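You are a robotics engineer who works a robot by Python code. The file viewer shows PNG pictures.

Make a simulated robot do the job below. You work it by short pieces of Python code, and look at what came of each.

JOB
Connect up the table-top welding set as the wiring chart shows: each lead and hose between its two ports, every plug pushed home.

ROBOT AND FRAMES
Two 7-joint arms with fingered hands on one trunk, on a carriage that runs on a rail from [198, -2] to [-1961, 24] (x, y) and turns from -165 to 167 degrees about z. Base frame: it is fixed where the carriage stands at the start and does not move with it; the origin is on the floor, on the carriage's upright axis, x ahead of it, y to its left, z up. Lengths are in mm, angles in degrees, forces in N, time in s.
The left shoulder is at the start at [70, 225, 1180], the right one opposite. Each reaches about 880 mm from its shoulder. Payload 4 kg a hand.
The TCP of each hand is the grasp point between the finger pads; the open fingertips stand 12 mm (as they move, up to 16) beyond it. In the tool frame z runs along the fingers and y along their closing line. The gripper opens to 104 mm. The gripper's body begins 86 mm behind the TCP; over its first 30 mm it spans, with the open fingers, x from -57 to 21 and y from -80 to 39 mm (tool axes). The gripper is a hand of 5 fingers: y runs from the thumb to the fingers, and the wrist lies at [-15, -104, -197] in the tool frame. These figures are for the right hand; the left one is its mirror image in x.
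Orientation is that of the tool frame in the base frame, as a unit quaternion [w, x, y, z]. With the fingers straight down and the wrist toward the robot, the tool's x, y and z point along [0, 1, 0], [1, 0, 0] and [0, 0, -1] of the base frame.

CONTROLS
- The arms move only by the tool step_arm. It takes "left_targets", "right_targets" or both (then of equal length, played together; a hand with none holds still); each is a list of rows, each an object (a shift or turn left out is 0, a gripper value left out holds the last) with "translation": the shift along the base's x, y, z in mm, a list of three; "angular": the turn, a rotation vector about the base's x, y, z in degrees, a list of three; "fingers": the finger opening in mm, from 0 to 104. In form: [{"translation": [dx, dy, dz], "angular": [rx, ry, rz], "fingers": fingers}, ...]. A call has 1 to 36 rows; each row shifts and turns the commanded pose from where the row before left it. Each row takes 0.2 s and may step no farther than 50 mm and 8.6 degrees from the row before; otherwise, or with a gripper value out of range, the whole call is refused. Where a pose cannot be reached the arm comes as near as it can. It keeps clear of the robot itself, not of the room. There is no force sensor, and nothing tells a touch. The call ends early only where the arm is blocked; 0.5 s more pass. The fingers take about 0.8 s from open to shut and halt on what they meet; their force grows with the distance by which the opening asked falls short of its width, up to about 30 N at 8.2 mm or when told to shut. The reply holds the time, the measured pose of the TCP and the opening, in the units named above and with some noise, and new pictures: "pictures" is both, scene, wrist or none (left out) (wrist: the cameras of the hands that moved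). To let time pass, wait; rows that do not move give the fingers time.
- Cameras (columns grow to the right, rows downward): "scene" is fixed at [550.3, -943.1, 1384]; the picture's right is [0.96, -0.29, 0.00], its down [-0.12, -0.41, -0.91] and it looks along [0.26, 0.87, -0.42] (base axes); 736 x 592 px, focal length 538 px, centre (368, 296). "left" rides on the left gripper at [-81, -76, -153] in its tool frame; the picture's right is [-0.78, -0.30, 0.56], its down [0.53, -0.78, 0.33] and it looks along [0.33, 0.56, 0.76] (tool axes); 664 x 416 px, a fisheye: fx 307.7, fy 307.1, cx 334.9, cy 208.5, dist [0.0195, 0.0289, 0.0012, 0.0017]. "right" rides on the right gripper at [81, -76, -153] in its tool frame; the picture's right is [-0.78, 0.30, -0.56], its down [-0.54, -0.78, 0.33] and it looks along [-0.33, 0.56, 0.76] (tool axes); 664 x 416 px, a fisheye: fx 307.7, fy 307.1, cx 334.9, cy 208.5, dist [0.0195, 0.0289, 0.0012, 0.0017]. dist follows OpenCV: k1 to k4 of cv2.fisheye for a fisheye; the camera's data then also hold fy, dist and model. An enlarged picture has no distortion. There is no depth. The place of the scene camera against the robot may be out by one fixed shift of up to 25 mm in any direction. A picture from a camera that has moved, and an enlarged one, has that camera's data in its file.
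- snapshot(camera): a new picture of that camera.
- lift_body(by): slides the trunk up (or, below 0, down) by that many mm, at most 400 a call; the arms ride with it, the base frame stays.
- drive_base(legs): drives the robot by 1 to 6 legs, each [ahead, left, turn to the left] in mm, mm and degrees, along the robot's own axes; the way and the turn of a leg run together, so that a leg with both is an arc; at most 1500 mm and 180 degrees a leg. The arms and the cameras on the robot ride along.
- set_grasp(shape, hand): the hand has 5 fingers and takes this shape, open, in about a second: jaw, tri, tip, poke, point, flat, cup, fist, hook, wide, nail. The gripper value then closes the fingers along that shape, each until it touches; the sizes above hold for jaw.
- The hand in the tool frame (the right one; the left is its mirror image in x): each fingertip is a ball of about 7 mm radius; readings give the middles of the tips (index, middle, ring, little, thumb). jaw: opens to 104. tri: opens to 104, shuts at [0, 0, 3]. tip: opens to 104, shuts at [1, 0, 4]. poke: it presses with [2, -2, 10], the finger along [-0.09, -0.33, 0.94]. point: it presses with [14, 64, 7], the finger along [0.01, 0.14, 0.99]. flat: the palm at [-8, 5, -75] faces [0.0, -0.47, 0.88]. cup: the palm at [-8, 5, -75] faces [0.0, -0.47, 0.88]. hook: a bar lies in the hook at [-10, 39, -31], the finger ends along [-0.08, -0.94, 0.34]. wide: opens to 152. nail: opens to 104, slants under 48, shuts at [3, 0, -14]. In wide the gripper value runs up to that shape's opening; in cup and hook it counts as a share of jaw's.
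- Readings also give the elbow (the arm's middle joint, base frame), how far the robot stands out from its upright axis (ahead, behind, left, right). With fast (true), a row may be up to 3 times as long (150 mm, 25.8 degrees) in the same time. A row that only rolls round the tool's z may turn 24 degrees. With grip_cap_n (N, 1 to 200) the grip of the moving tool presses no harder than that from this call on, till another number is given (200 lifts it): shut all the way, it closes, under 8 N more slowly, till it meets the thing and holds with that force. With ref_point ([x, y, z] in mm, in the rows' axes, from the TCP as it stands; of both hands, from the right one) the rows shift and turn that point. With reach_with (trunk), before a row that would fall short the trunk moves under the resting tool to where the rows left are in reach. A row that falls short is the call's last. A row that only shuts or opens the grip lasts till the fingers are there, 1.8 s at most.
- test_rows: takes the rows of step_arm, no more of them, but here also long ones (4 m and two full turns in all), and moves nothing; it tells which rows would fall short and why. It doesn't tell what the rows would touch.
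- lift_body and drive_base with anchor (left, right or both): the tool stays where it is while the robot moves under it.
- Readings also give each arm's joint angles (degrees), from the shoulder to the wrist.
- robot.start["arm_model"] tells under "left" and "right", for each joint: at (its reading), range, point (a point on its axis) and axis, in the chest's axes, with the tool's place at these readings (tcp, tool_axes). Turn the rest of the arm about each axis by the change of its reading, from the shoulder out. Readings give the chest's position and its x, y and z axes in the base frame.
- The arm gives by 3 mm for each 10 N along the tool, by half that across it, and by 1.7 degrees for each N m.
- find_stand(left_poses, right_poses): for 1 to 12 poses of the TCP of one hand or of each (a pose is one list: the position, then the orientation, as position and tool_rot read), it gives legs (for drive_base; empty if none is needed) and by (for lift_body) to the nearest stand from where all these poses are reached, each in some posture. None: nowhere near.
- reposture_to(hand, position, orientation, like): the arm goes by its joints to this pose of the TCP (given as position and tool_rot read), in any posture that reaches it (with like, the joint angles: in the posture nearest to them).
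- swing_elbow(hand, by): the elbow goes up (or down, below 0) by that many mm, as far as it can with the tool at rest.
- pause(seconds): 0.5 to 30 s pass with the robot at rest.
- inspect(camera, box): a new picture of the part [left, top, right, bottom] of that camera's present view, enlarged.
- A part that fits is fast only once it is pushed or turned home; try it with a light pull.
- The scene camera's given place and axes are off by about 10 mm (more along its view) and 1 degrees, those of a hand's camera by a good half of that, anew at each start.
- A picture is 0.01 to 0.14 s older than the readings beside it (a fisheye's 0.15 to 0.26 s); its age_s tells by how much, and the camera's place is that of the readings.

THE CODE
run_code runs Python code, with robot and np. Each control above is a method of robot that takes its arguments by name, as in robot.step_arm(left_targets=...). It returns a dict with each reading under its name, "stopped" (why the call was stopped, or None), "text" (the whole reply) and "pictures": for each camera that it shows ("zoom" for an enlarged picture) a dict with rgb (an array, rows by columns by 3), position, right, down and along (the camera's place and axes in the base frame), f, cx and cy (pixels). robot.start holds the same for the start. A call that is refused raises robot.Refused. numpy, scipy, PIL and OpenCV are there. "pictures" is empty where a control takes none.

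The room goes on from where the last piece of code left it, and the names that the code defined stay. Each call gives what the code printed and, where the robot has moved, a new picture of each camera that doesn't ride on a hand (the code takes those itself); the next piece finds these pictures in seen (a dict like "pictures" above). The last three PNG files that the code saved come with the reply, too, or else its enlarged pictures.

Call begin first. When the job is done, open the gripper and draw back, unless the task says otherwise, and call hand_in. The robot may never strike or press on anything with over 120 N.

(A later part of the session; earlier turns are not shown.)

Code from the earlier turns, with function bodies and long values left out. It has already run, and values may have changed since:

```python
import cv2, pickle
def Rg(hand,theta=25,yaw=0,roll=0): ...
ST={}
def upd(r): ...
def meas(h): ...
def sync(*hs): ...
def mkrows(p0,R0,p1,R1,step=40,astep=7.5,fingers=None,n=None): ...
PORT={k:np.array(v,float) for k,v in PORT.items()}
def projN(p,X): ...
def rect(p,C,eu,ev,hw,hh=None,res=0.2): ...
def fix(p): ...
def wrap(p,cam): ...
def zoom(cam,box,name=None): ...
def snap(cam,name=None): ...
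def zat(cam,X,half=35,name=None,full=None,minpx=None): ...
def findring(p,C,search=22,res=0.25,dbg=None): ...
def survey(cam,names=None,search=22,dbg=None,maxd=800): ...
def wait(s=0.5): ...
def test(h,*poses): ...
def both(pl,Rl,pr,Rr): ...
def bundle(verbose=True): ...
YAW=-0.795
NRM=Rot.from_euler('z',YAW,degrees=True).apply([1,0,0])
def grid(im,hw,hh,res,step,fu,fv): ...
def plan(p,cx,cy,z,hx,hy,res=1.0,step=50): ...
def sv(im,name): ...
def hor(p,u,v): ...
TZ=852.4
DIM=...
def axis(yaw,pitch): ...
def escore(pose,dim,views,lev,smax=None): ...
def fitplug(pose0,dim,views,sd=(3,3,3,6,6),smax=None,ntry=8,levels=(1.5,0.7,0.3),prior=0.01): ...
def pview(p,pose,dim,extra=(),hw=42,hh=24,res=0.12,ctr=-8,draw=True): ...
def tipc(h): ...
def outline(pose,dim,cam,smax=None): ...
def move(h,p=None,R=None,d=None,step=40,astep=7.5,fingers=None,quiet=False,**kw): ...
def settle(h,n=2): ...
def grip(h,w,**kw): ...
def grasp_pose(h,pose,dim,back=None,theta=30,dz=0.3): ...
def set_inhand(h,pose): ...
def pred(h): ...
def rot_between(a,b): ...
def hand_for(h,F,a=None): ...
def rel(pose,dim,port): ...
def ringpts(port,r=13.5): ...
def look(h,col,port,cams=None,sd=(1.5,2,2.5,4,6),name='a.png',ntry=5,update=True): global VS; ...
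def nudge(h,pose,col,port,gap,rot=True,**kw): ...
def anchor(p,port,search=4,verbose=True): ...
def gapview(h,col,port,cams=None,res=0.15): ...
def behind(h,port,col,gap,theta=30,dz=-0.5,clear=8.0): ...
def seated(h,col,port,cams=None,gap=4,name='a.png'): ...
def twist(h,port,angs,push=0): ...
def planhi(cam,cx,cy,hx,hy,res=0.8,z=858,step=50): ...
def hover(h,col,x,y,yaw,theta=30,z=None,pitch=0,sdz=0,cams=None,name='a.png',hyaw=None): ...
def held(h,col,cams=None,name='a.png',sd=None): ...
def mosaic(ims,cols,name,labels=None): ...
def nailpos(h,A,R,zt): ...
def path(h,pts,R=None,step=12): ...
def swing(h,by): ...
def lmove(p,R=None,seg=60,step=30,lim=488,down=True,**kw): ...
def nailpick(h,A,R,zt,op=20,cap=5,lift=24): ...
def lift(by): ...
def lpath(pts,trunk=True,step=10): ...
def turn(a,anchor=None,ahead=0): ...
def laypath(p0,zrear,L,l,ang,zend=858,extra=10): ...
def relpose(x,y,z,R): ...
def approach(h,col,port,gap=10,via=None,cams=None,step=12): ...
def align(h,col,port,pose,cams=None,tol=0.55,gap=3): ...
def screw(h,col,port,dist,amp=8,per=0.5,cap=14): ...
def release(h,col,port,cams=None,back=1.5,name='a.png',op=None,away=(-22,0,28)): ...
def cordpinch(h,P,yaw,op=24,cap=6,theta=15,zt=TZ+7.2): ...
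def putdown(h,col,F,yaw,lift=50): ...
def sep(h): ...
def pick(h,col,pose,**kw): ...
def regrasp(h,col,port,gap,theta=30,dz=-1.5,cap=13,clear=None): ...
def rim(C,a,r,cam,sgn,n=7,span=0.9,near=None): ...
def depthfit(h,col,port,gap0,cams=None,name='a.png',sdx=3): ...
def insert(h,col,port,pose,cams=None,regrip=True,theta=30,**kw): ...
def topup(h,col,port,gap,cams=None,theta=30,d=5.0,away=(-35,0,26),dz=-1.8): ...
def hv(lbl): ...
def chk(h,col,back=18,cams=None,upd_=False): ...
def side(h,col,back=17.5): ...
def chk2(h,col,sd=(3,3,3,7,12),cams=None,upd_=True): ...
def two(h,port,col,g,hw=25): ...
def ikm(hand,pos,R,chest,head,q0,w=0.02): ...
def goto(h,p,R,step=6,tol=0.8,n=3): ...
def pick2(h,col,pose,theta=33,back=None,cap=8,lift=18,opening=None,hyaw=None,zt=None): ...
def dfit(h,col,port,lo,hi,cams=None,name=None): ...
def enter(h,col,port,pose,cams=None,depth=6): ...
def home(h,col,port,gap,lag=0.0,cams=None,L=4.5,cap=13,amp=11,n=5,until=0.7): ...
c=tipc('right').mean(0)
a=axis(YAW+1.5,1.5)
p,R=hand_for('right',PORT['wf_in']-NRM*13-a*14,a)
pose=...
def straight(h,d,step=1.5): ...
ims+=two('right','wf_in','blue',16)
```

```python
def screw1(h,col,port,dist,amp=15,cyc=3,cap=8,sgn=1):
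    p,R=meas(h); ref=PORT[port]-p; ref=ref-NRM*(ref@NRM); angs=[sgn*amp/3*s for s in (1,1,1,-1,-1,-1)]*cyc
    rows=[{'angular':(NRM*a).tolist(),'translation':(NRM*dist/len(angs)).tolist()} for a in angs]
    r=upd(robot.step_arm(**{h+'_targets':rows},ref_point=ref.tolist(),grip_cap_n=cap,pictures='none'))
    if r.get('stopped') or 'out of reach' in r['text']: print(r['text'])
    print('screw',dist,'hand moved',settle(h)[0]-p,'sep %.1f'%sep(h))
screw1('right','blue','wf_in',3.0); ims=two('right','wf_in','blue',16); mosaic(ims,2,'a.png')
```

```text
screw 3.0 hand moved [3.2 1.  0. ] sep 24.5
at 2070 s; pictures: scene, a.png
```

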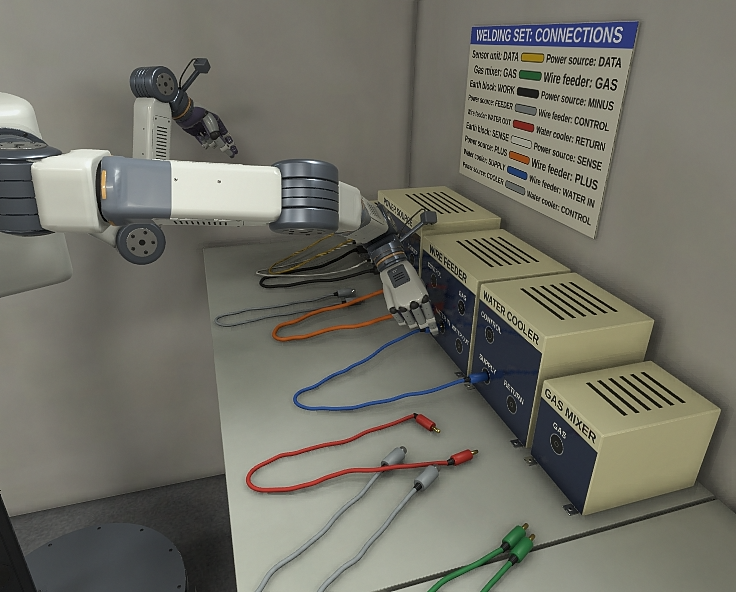

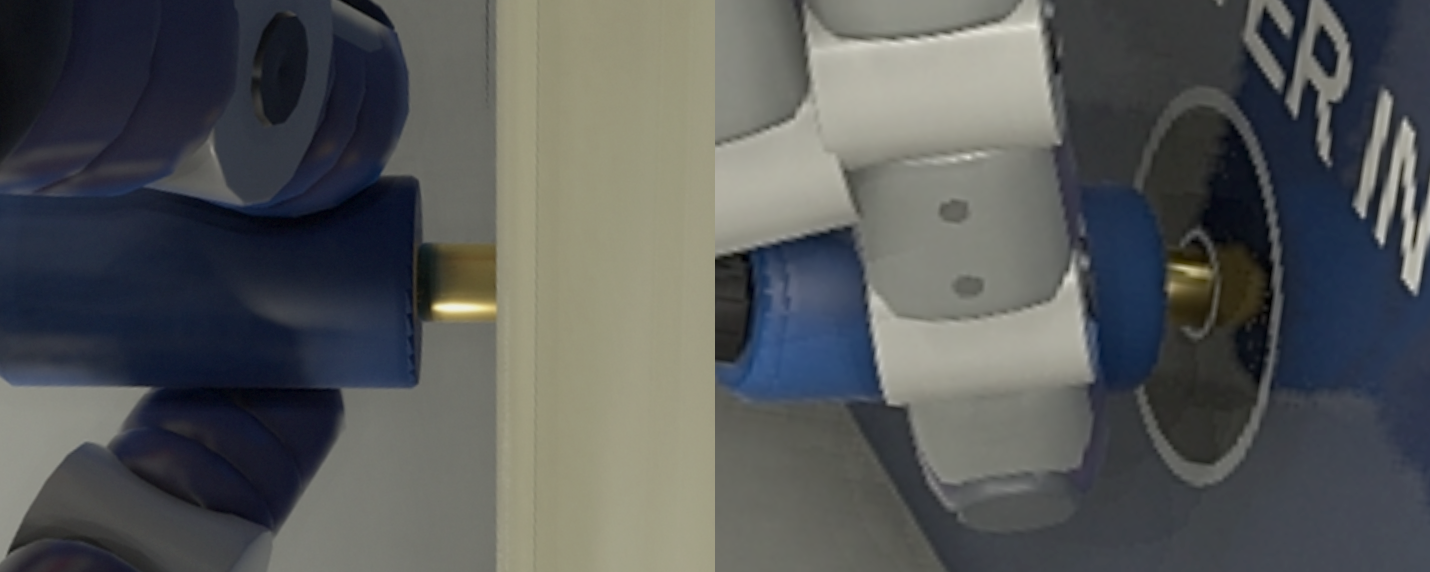

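```python
straight('right',-NRM*1.8); grip('right',28); move('right',d=[-6,0,0],quiet=True)
regrasp('right','blue','wf_in',5.5,theta=32,dz=-2.8); print(sep('right'))
g,im3=dfit('right','blue','wf_in',3,9,name='a.png')
if sep('right')>19: gap,lag=home('right','blue','wf_in',g)
```

```text
moved [-1.1  0.8 -0.4] sep 24.5
width 29.0 [[-0.3, 22.5, 3.7], [0.7, -22.1, 3.1]]
width 27.4 [[0.3, 18.7, 4.5], [0.2, -19.8, 2.7]]
regrasp err [ 0.1  0.5 -0.6]
width 9.5 [[3.0, 11.9, 4.6], [0.4, -12.2, 3.3]]
23.799999999999997
wf_in gap 5.4 yaw -0.5 pitch 2.0 score 3.7
screw 8.900000000000002 hand moved [ 5.9 -1.7  2.2] w 9.8
wf_in gap 1.0 yaw -1.5 pitch 0.5 score 3.0
  lag 4.5 sep 23.8
screw 0.05 hand moved [1.6 1.9 0.8] w 8.3
wf_in gap -0.1 yaw -1.0 pitch 0.0 score 2.9
  lag 3.5 sep 22.8
at 2092 s; pictures: scene, a.png, b.png
```

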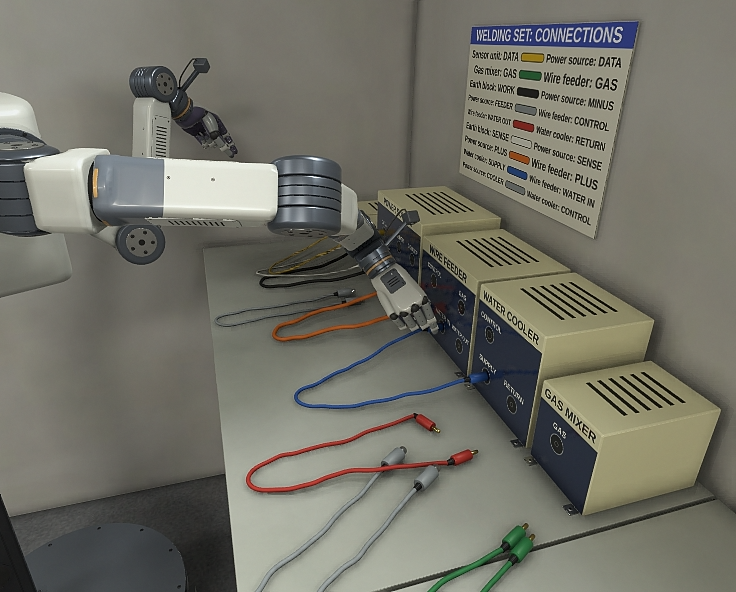

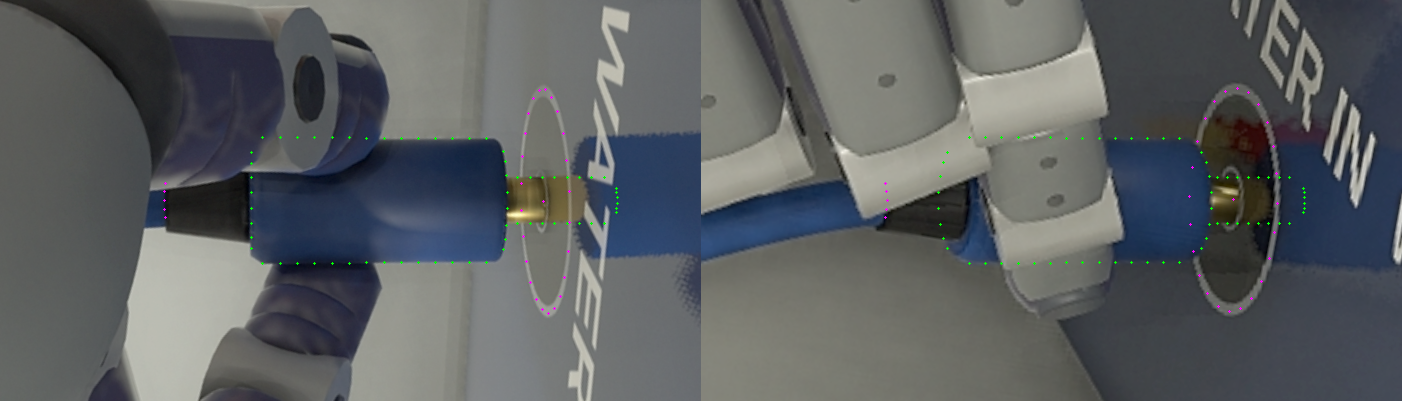

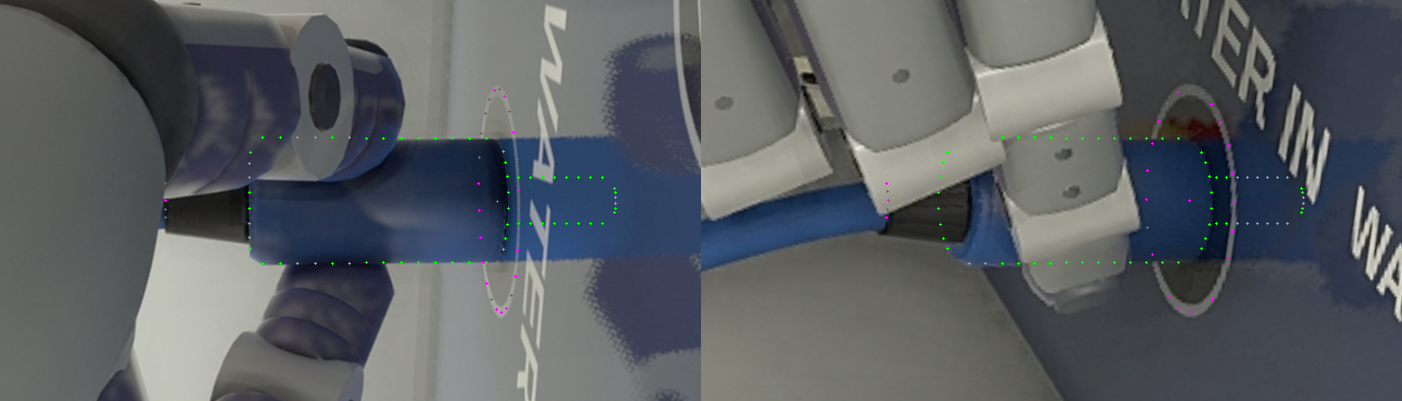

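```python
screw('right','blue','wf_in',1.0,per=1/16+1e-6,amp=10,cap=13)
gap=release('right','blue','wf_in',name='b.png',away=(-38,0,30),back=2.5)
move('right',[760,-290,990],Rg('right',30,0),step=25,quiet=True); wait()
im=planhi('right',810,-330,150,160,0.45,z=858,step=20); sv(im,'a.png'); zat('scene',[780,-320,860],200,'c.png');
```

```text
screw 1.0 hand moved [ 0.9 -1.1 -0.3] w 8.1
width 27.2 [[-0.1, 21.9, 3.5], [0.5, -22.1, 4.0]]
wf_in gap 0.1 yaw 0.0 pitch 1.0 score 3.6
at 2105 s; pictures: scene, b.png, a.png, c.png
```

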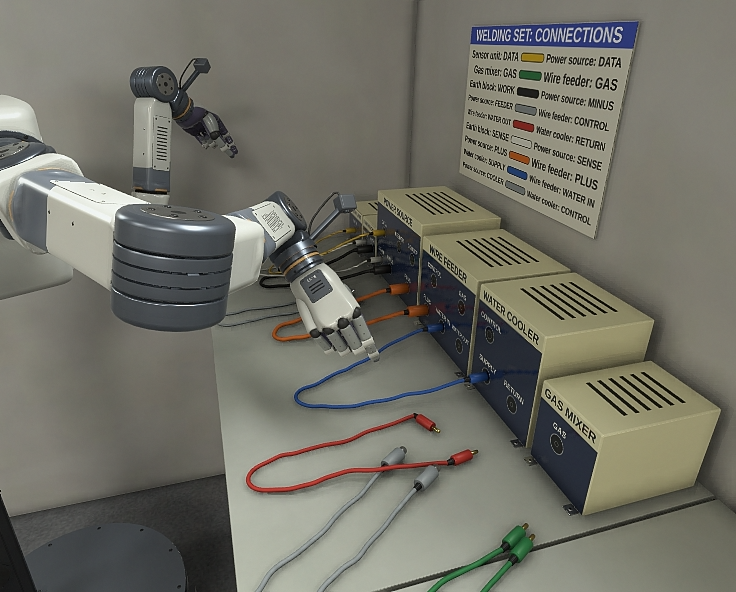

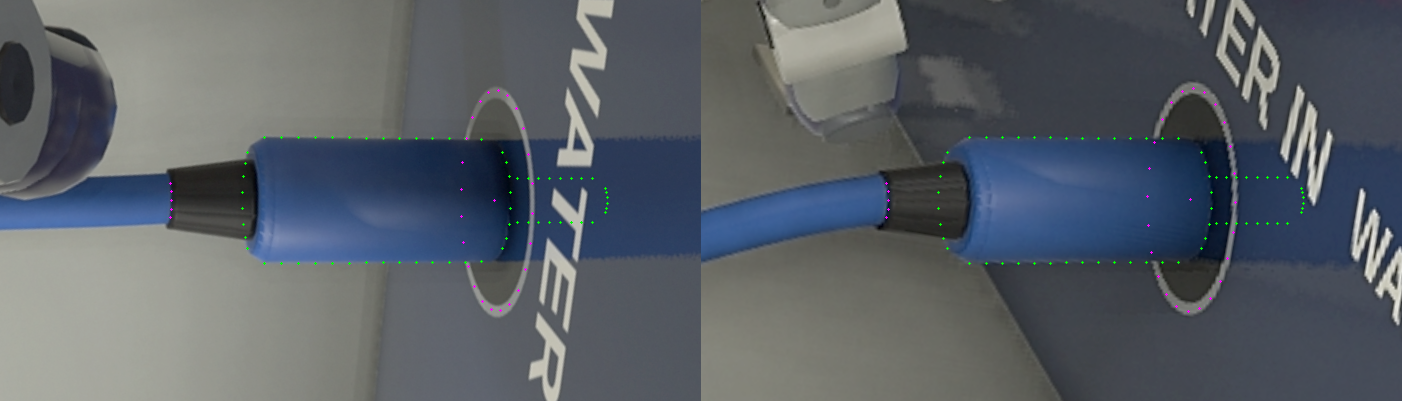

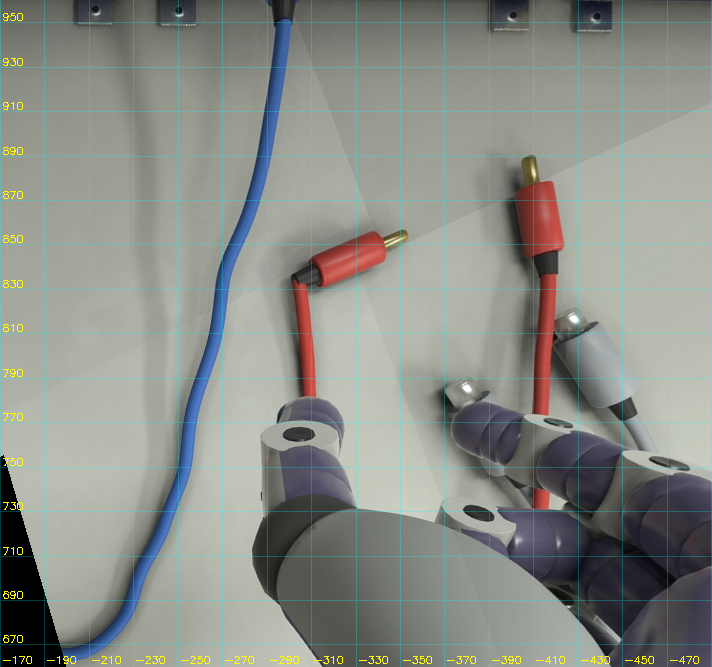

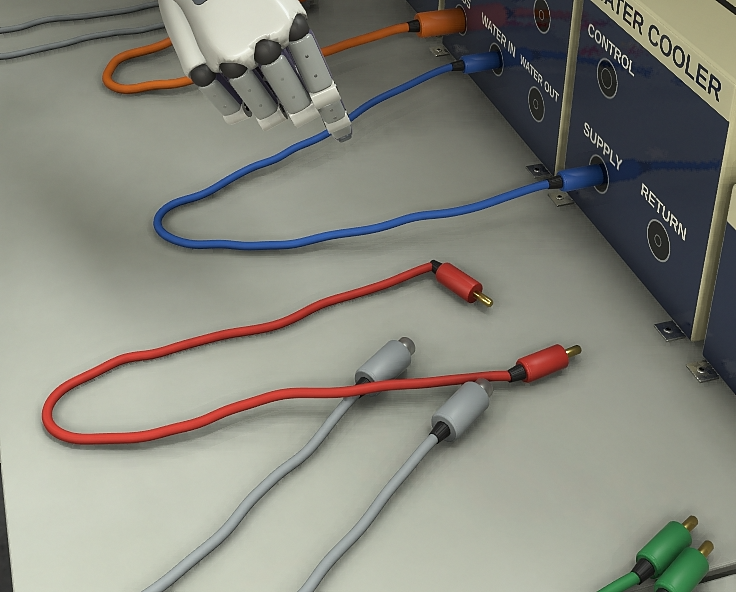

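```python
move('right',[800,-310,940],Rg('right',30,-10),step=15,quiet=True); settle('right')
ims=[]
for g in([849,-342,860,-70,-8.],[877,-410,860,8,0.]):
    g=np.array(g); X=g[:3]-axis(g[3],0)*12; vs=[zat(c,X,50) for c in('right','scene')]
    ps,sc=fitplug(g,DIM['red'],vs,sd=(3,3,2,6,8),ntry=14,levels=(2,1.0,0.5,0.3)); print(ps,sc)
    ims+=[pview(v,ps,DIM['red'],hw=50,hh=30,res=0.15,ctr=-15) for v in vs]
mosaic(ims,2,'a.png'); print(ST['right_joint angles'])
for yw in(-40,-55,-70): print(yw,test('right',([840,-322,900],Rg('right',25,yw)),([842,-322,865],Rg('right',25,yw))))
```

```text
[ 848.7 -338.9  860.2  -66.7   -0.2] 1.367836907645321
[ 875.2 -408.8  861.     9.8   -0.1] 1.445787868397802
[99.3, 80.2, -121.9, 117.7, -133.9, 100.8, -3.1]
-40 every row is in reach
-55 every row is in reach
-70 every row is in reach
at 2108 s; pictures: scene, a.png
```

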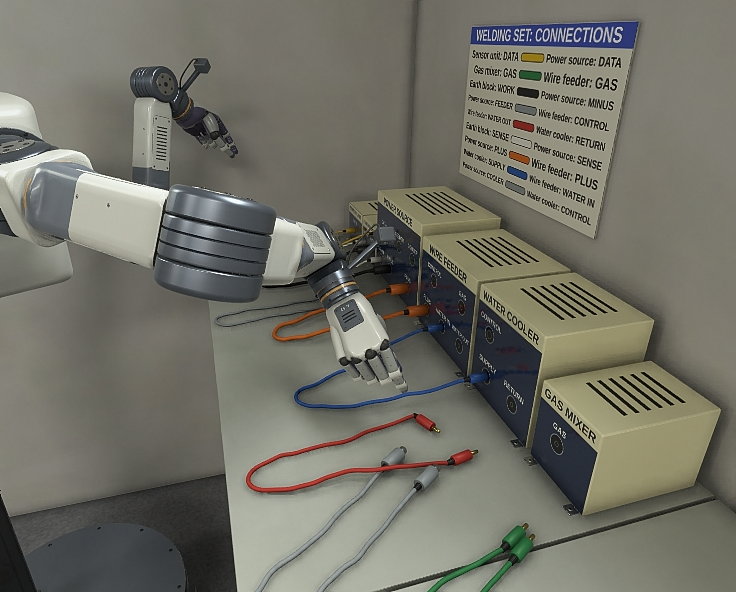

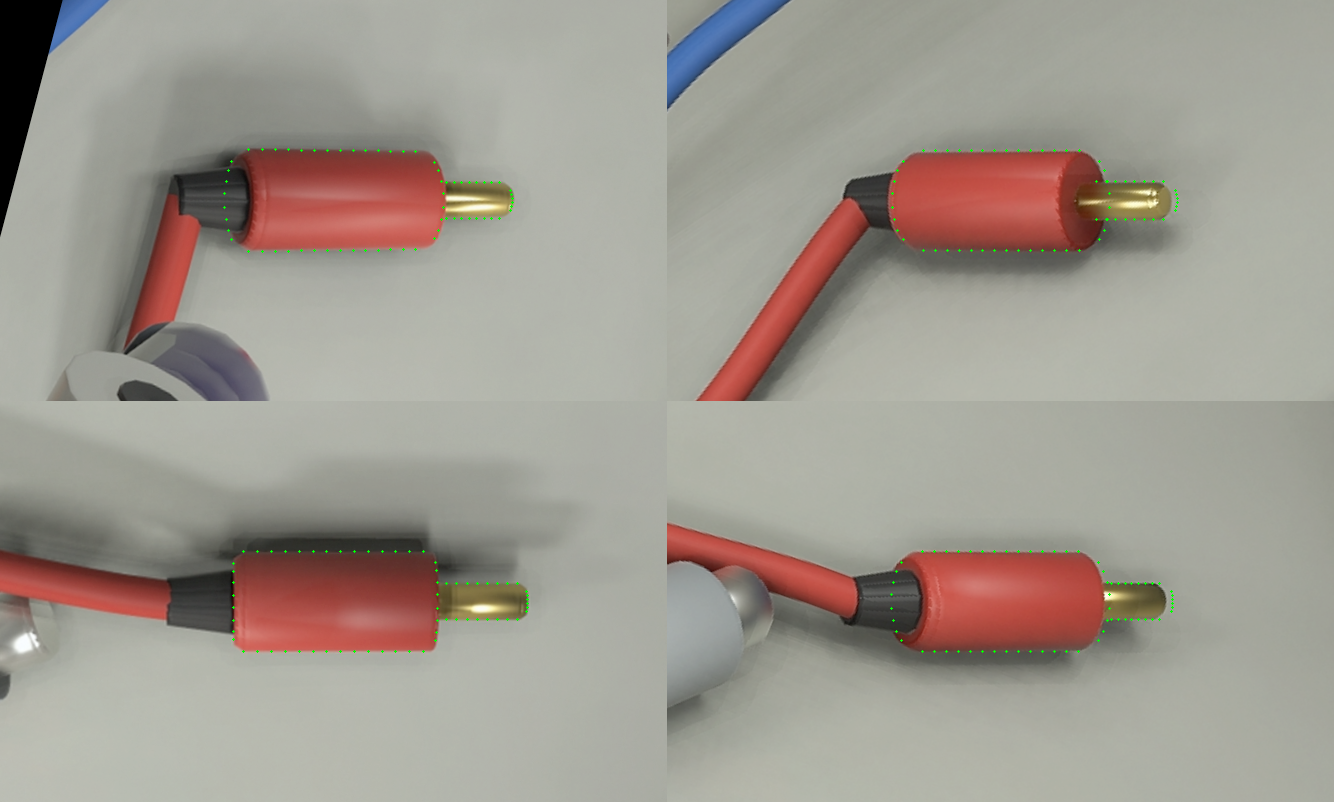

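```python
pose=hover('right','red',848.7,-338.9,-66.7,theta=28); print(ST['right_joint angles'],ST['right_elbow'])
ok=pick2('right','red',pose,theta=28,back=16,cap=6,opening=24,lift=6)
if ok:
    J=pose[:3]-axis(pose[3],0)*40
    for yw in(-40,-10,15):
        a=axis(yw,0); p,R=hand_for('right',np.r_[(J+a*40)[:2]-[(yw+67)*0.45,0],TZ+13.5],a); move('right',p,R,step=8,astep=4,quiet=True); print(sep('right'))
    wait(); im=planhi('right',800,-275,65,65,0.22,z=856,step=10); sv(im,'b.png'); zat('scene',[800,-280,860],90,'a.png'); print(tipc('right'))
```

```text
red [ 850.1 -338.9  859.9  -66.8    0. ] score 1.65
[89.1, 56.6, -112.6, 74.7, -94.2, 111.9, 28.3] [650.7, -340.2, 1208.6]
at grasp, err [0.6 0.7 2.1]
width 19.2 [[1.6, 12.5, 4.1], [1.1, -13.8, 2.7]]
width 16.9 [[0.7, 12.0, 3.3], [1.1, -13.8, 2.7]]
lifted; sep 26.2 True
26.299999999999997
26.299999999999997
26.299999999999997
[[ 824.4 -307.   864.8]
 [ 816.3 -281.9  864.5]]
at 2134 s; pictures: scene, b.png, a.png
```

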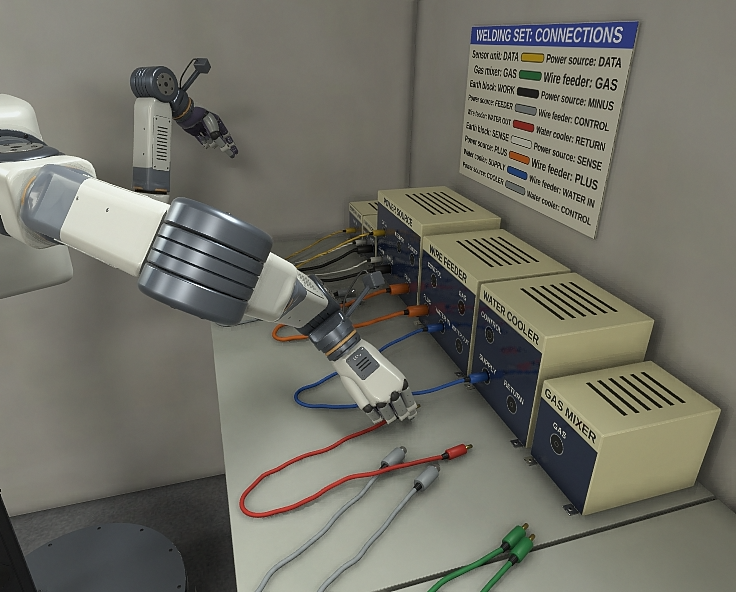

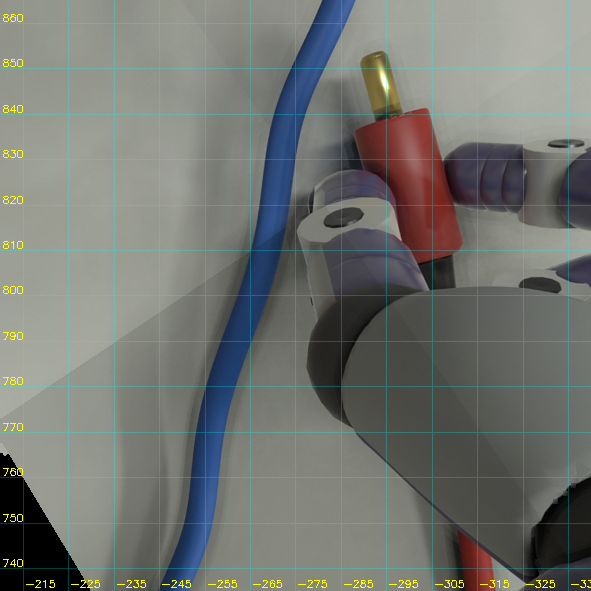

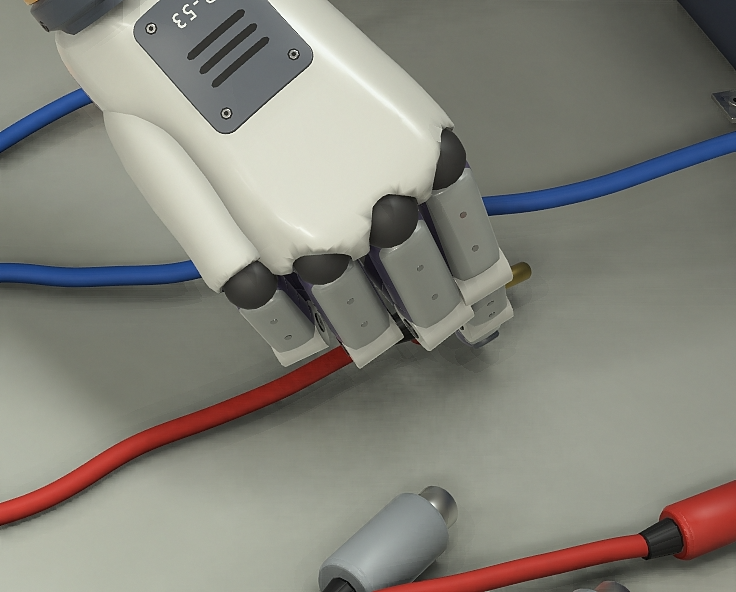

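```python
def seat(h,col,P,yaw,back=16,z0=27,cap=2):
    a=axis(yaw,0); p,R=hand_for(h,np.array([P[0],P[1],TZ+z0])+a*back,a); p0=meas(h)[0]
    move(h,[p0[0],p0[1],max(p[2],p0[2])],step=6,quiet=True); goto(h,p,R,step=7); ims=[zat(h,tipc(h).mean(0),35)['rgb']]; print(sep(h))
    return ims
ims=seat('right','red',[803,-264],12)
zs=zat('scene',[803,-264,865],50); ims.append(zs['rgb']); mosaic(ims,2,'a.png')
im=planhi('right',803,-264,45,45,0.15,z=864,step=10); sv(im,'b.png'); print(tipc('right'),pred('right'))
```

```text
26.1
[[ 805.2 -277.2  877.9]
 [ 797.4 -252.2  877.2]] [ 818.4 -260.9  879.1   12.4    0.1]
at 2142 s; pictures: scene, a.png, b.png
```

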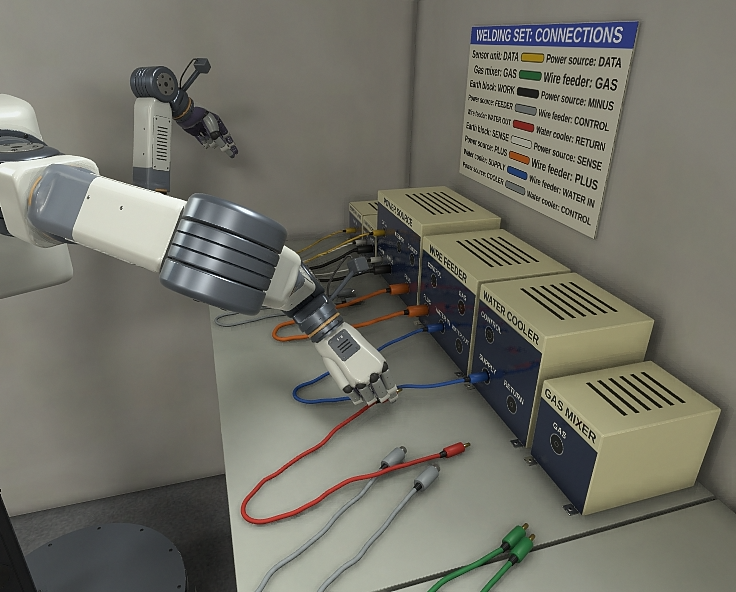

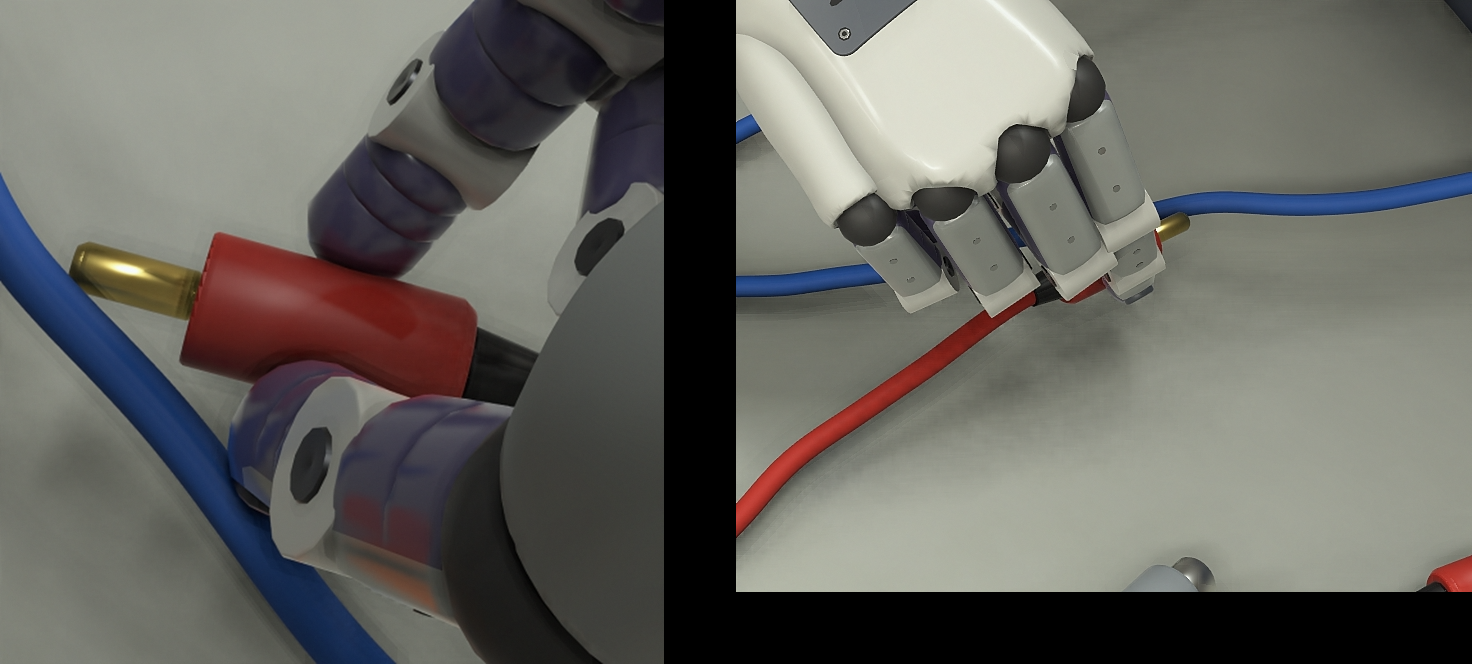

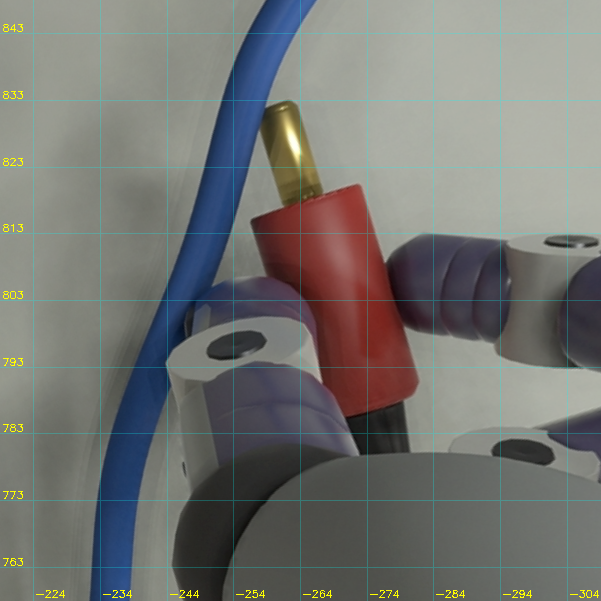

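```python
move('right',d=[-5,-25,0],step=6,quiet=True); move('right',d=[-10,0,18],step=6,quiet=True); wait(); print(sep('right'))
def colmask(rgb,col):
    hsv=cv2.cvtColor(rgb,cv2.COLOR_RGB2HSV).astype(int); H,S,V=hsv[...,0],hsv[...,1],hsv[...,2]
    return {'blue':(abs(H-108)<10)&(S>110),'red':((H<6)|(H>172))&(S>120),'green':(abs(H-68)<15)&(S>100),'orange':(abs(H-12)<5)&(S>140)}[col]
def cordxyz(col,x,ys,views):
    "(y,z) of a cord where it crosses the plane x, from two views"
    dts=[cv2.distanceTransform(colmask(v['rgb'],col).astype(np.uint8),cv2.DIST_L2,5) for v in views]
    Y,Z=np.meshgrid(np.arange(*ys,0.5),np.arange(TZ+1,TZ+45,0.5)); P=np.c_[np.full(Y.size,x),Y.ravel(),Z.ravel()]; sc=np.ones(len(P))
    for v,d in zip(views,dts):
        uv=np.round(projN(v,P)).astype(int); ok=(uv[:,0]>=0)&(uv[:,0]<d.shape[1])&(uv[:,1]>=0)&(uv[:,1]<d.shape[0]); s=np.zeros(len(P)); s[ok]=d[uv[ok,1],uv[ok,0]]; sc*=s
    k=sc.argmax(); return P[k]-[0,0,TZ],sc[k]
vs=[zat('right',[770,-250,865],80),zat('scene',[750,-240,865],110)]
for x in(700,720,740,760,780,800,820): print(x,cordxyz('blue',x,(-290,-200),vs))
mosaic([v['rgb'] for v in vs],2,'a.png')
```

```text
24.4
700 (array([ 700. , -222.5,    5.5]), np.float64(108.7255859375))
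720 (array([ 720., -232.,    7.]), np.float64(92.70079040527344))
740 (array([ 740. , -239. ,    6.5]), np.float64(33.08032737614121))
760 (array([ 760., -245.,    9.]), np.float64(21.581398010253906))
780 (array([ 780. , -248. ,   15.5]), np.float64(33.87722536117053))
800 (array([ 800., -290.,    1.]), np.float64(0.0))
820 (array([ 820., -260.,   22.]), np.float64(76.23196691661815))
at 2146 s; pictures: scene, a.png
```

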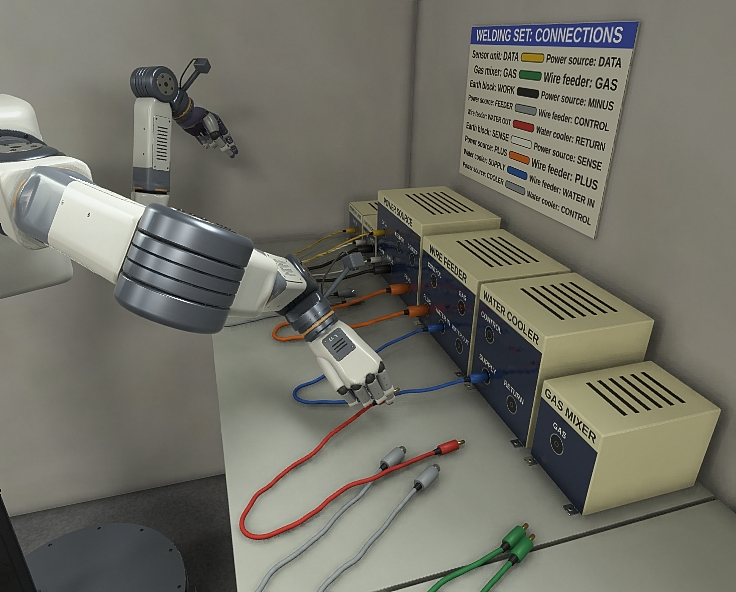

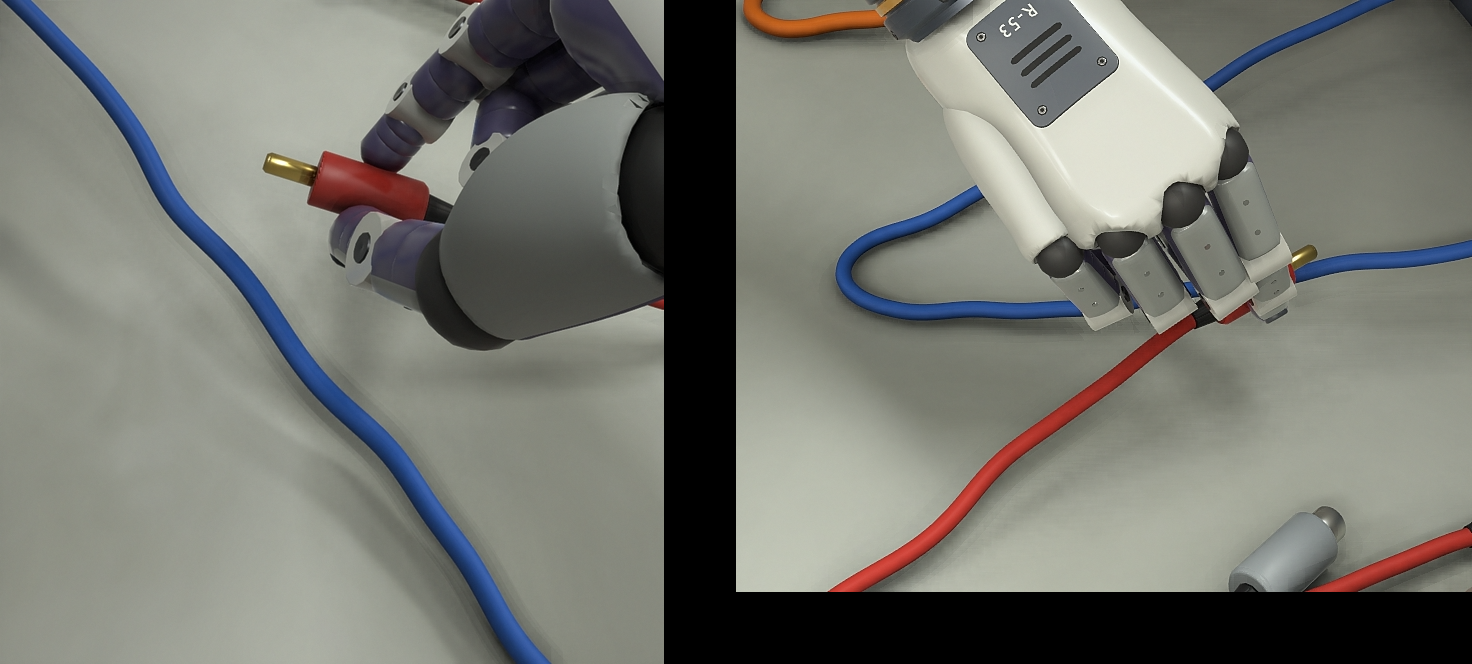

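```python
a=axis(16,0); p,R=hand_for('right',np.array([758,-244.5,TZ+33])+a*16,a); move('right',p,R,step=7,quiet=True); settle('right',3); print(sep('right'),tipc('right').mean(0))
ims=[zat('right',tipc('right').mean(0),35)['rgb']]
c=tipc('right').mean(0); straight('right',[758-c[0],-244.5-c[1],TZ+14-c[2]],step=3); ims+=[zat('right',tipc('right').mean(0),35)['rgb']]; print(tipc('right').mean(0))
ims+=[side('right','red')]
mosaic(ims,2,'a.png')
```

```text
24.3 [ 755.3 -242.6  886.2]
moved [  3.4  -1.8 -19.5] sep 24.9
[ 758.2 -244.2  866.7]
at 2153 s; pictures: scene, a.png
```

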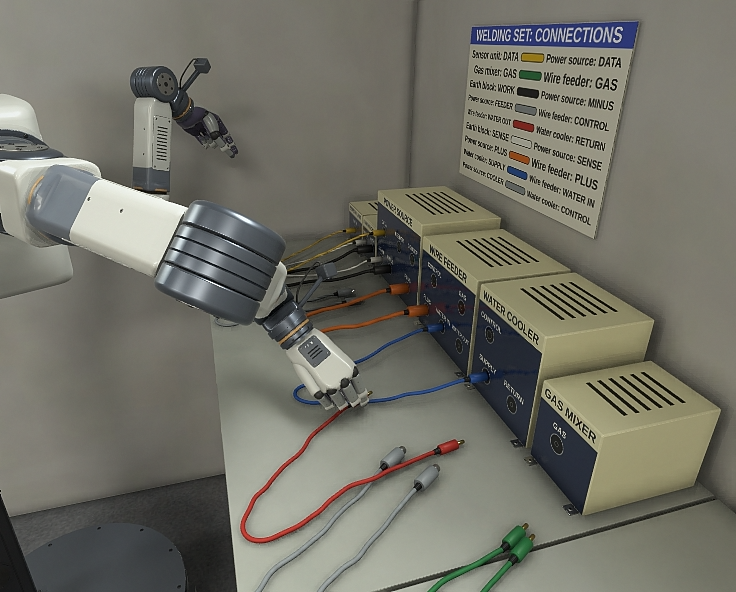

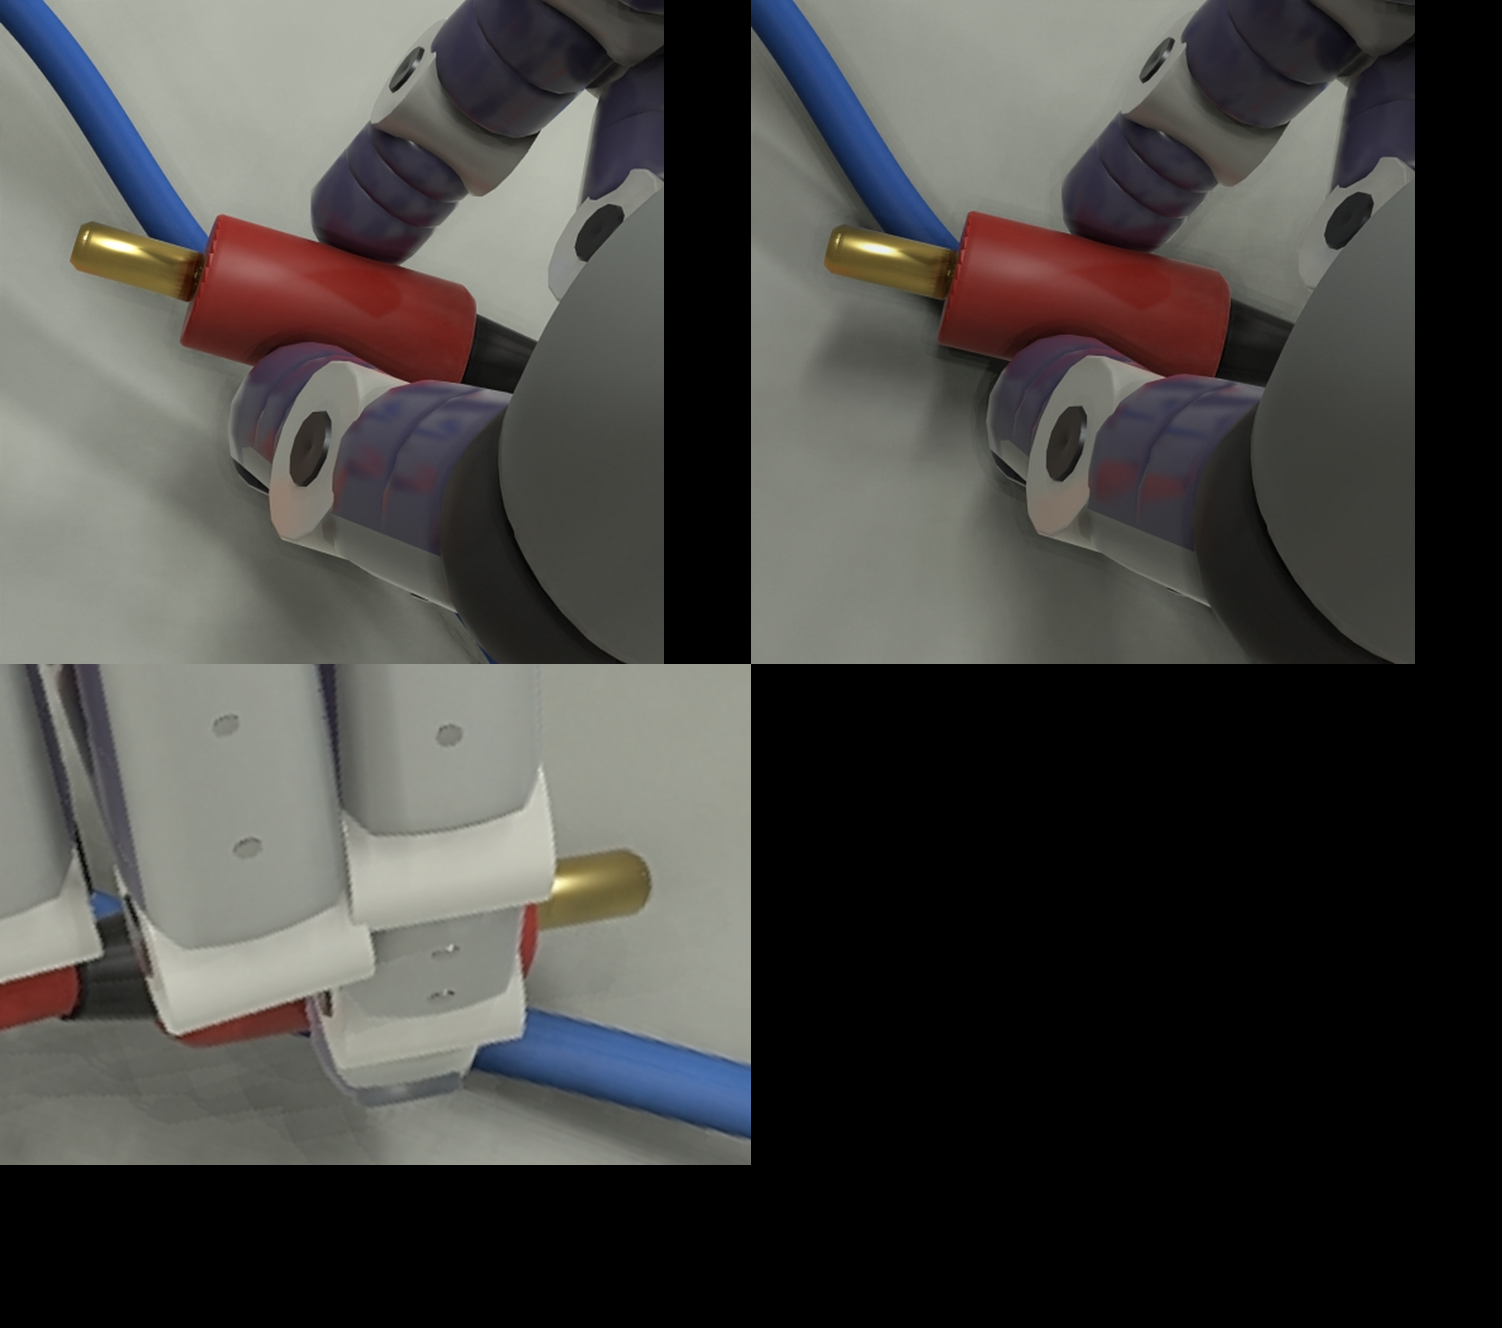

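```python
straight('right',[0,0,6],3); straight('right',axis(16,0)*5.5,3); straight('right',[0,0,-6.5],3)
ims=[zat('right',tipc('right').mean(0),35)['rgb']]
grip('right',0,grip_cap_n=1.5); straight('right',[0,0,-6.5],1.3); print(tipc('right').mean(0))
ims+=[zat('right',tipc('right').mean(0),35)['rgb'],side('right','red')]
mosaic(ims,2,'a.png')
```

```text
moved [ 0.4 -0.4  5.1] sep 24.9
moved [ 5.5  1.5 -1.2] sep 24.9
moved [-1.5  0.3 -5.3] sep 24.7
width 13.3 [[1.1, 12.1, 3.3], [-0.3, -14.1, 2.2]]
moved [-1.1  1.2 -5.5] sep 26.7
[ 761.7 -241.4  859.6]
at 2162 s; pictures: scene, a.png
```

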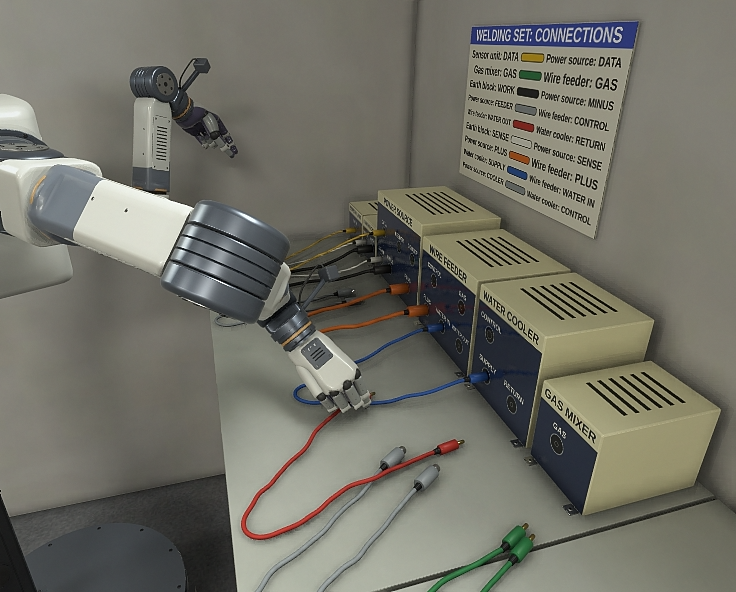

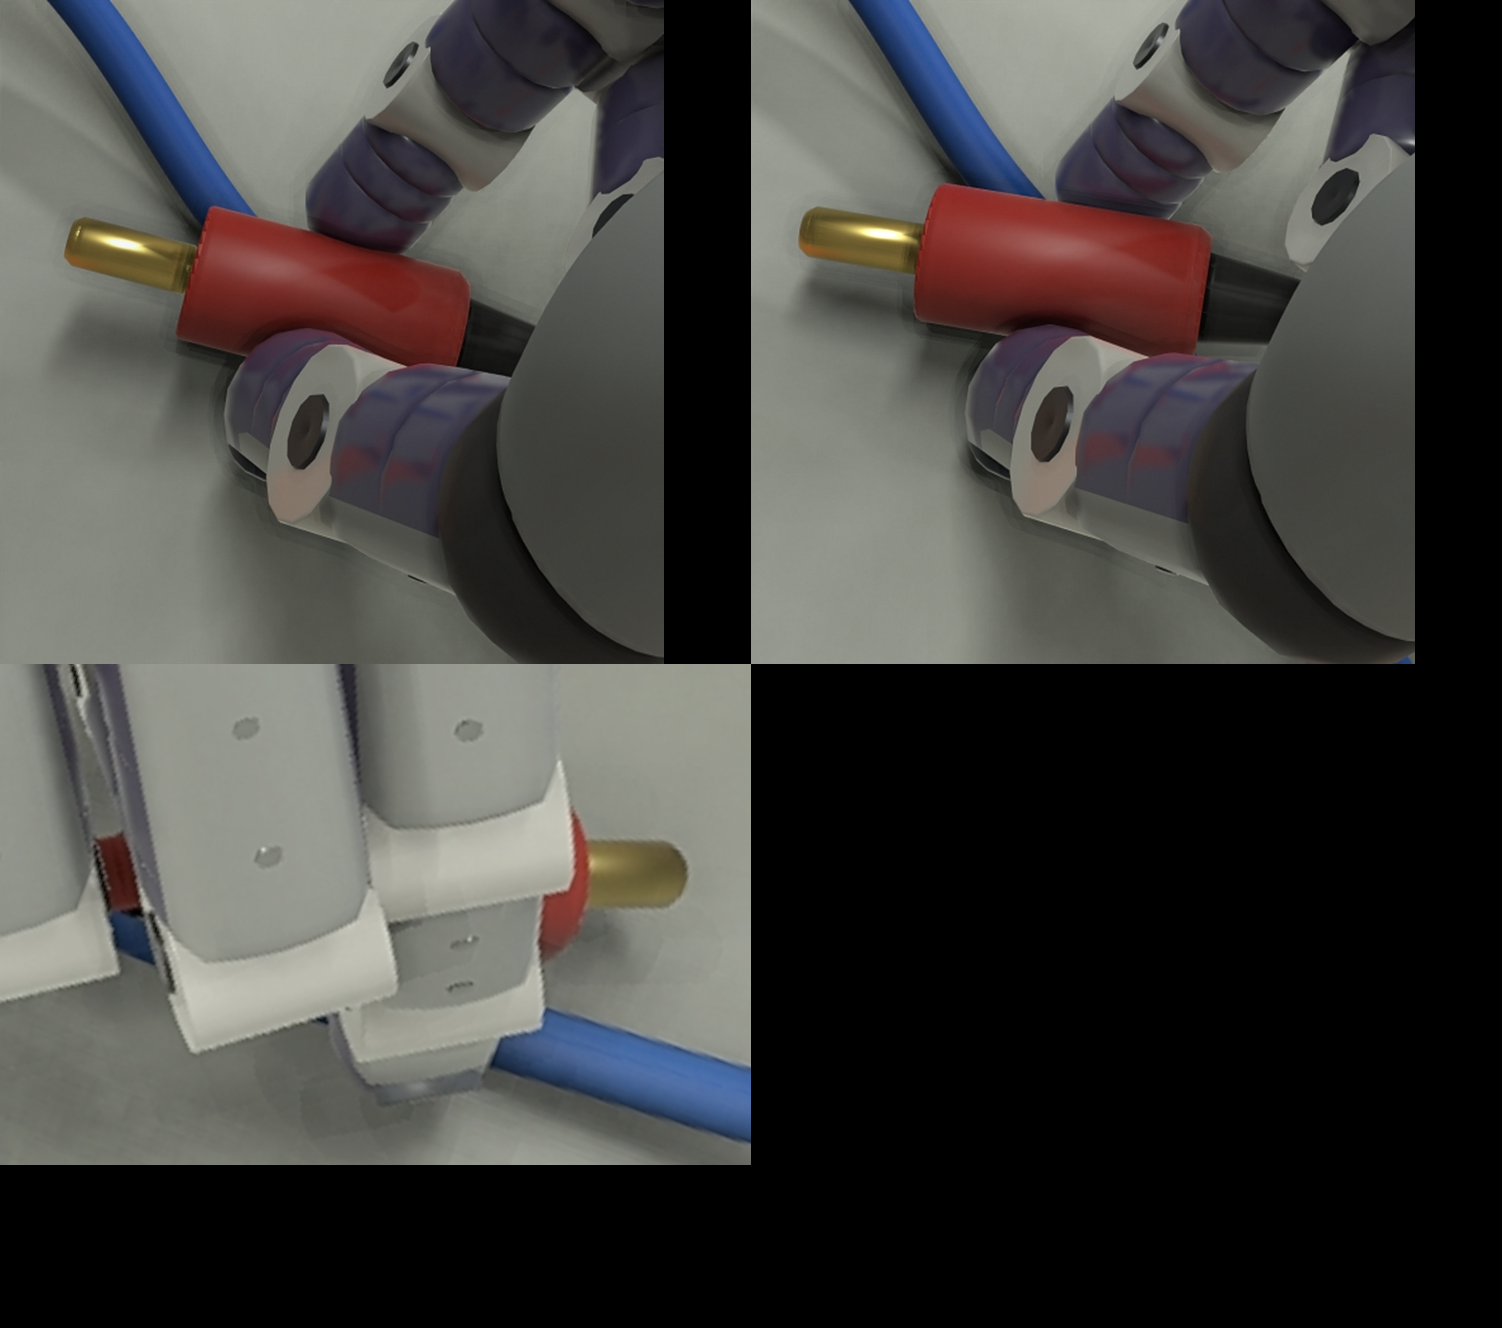

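```python
upd(robot.step_arm(right_targets=[{'fingers':0.}],grip_cap_n=7,pictures='none')); straight('right',[0,0,28],4)
c=pred('right'); c[2]+=3; c[3]+=4; c[4]=-5; set_inhand('right',c)
ims=chk2('right','red',sd=(2,2,3,6,8))
a=axis(8,0); p,R=hand_for('right',[880,-190,899],a); move('right',p,R,step=10,astep=2,quiet=True); print(sep('right'))
ims+=chk2('right','red',sd=(2,2,3,6,8)); mosaic(ims,2,'a.png')
```

```text
moved [ 0.  -2.4 26.8] sep 24.6
fit [ 779.9 -237.   891.2   27.8    3.9] moved in hand [1.3 3.2 0.8 8.1 8.9] sep 24.6 1.02
25.2
fit [ 879.2 -186.9  900.7    3.4    0.4] moved in hand [-1.1  1.8  0.7 -5.  -0.1] sep 25.2 1.28
at 2169 s; pictures: scene, a.png
```

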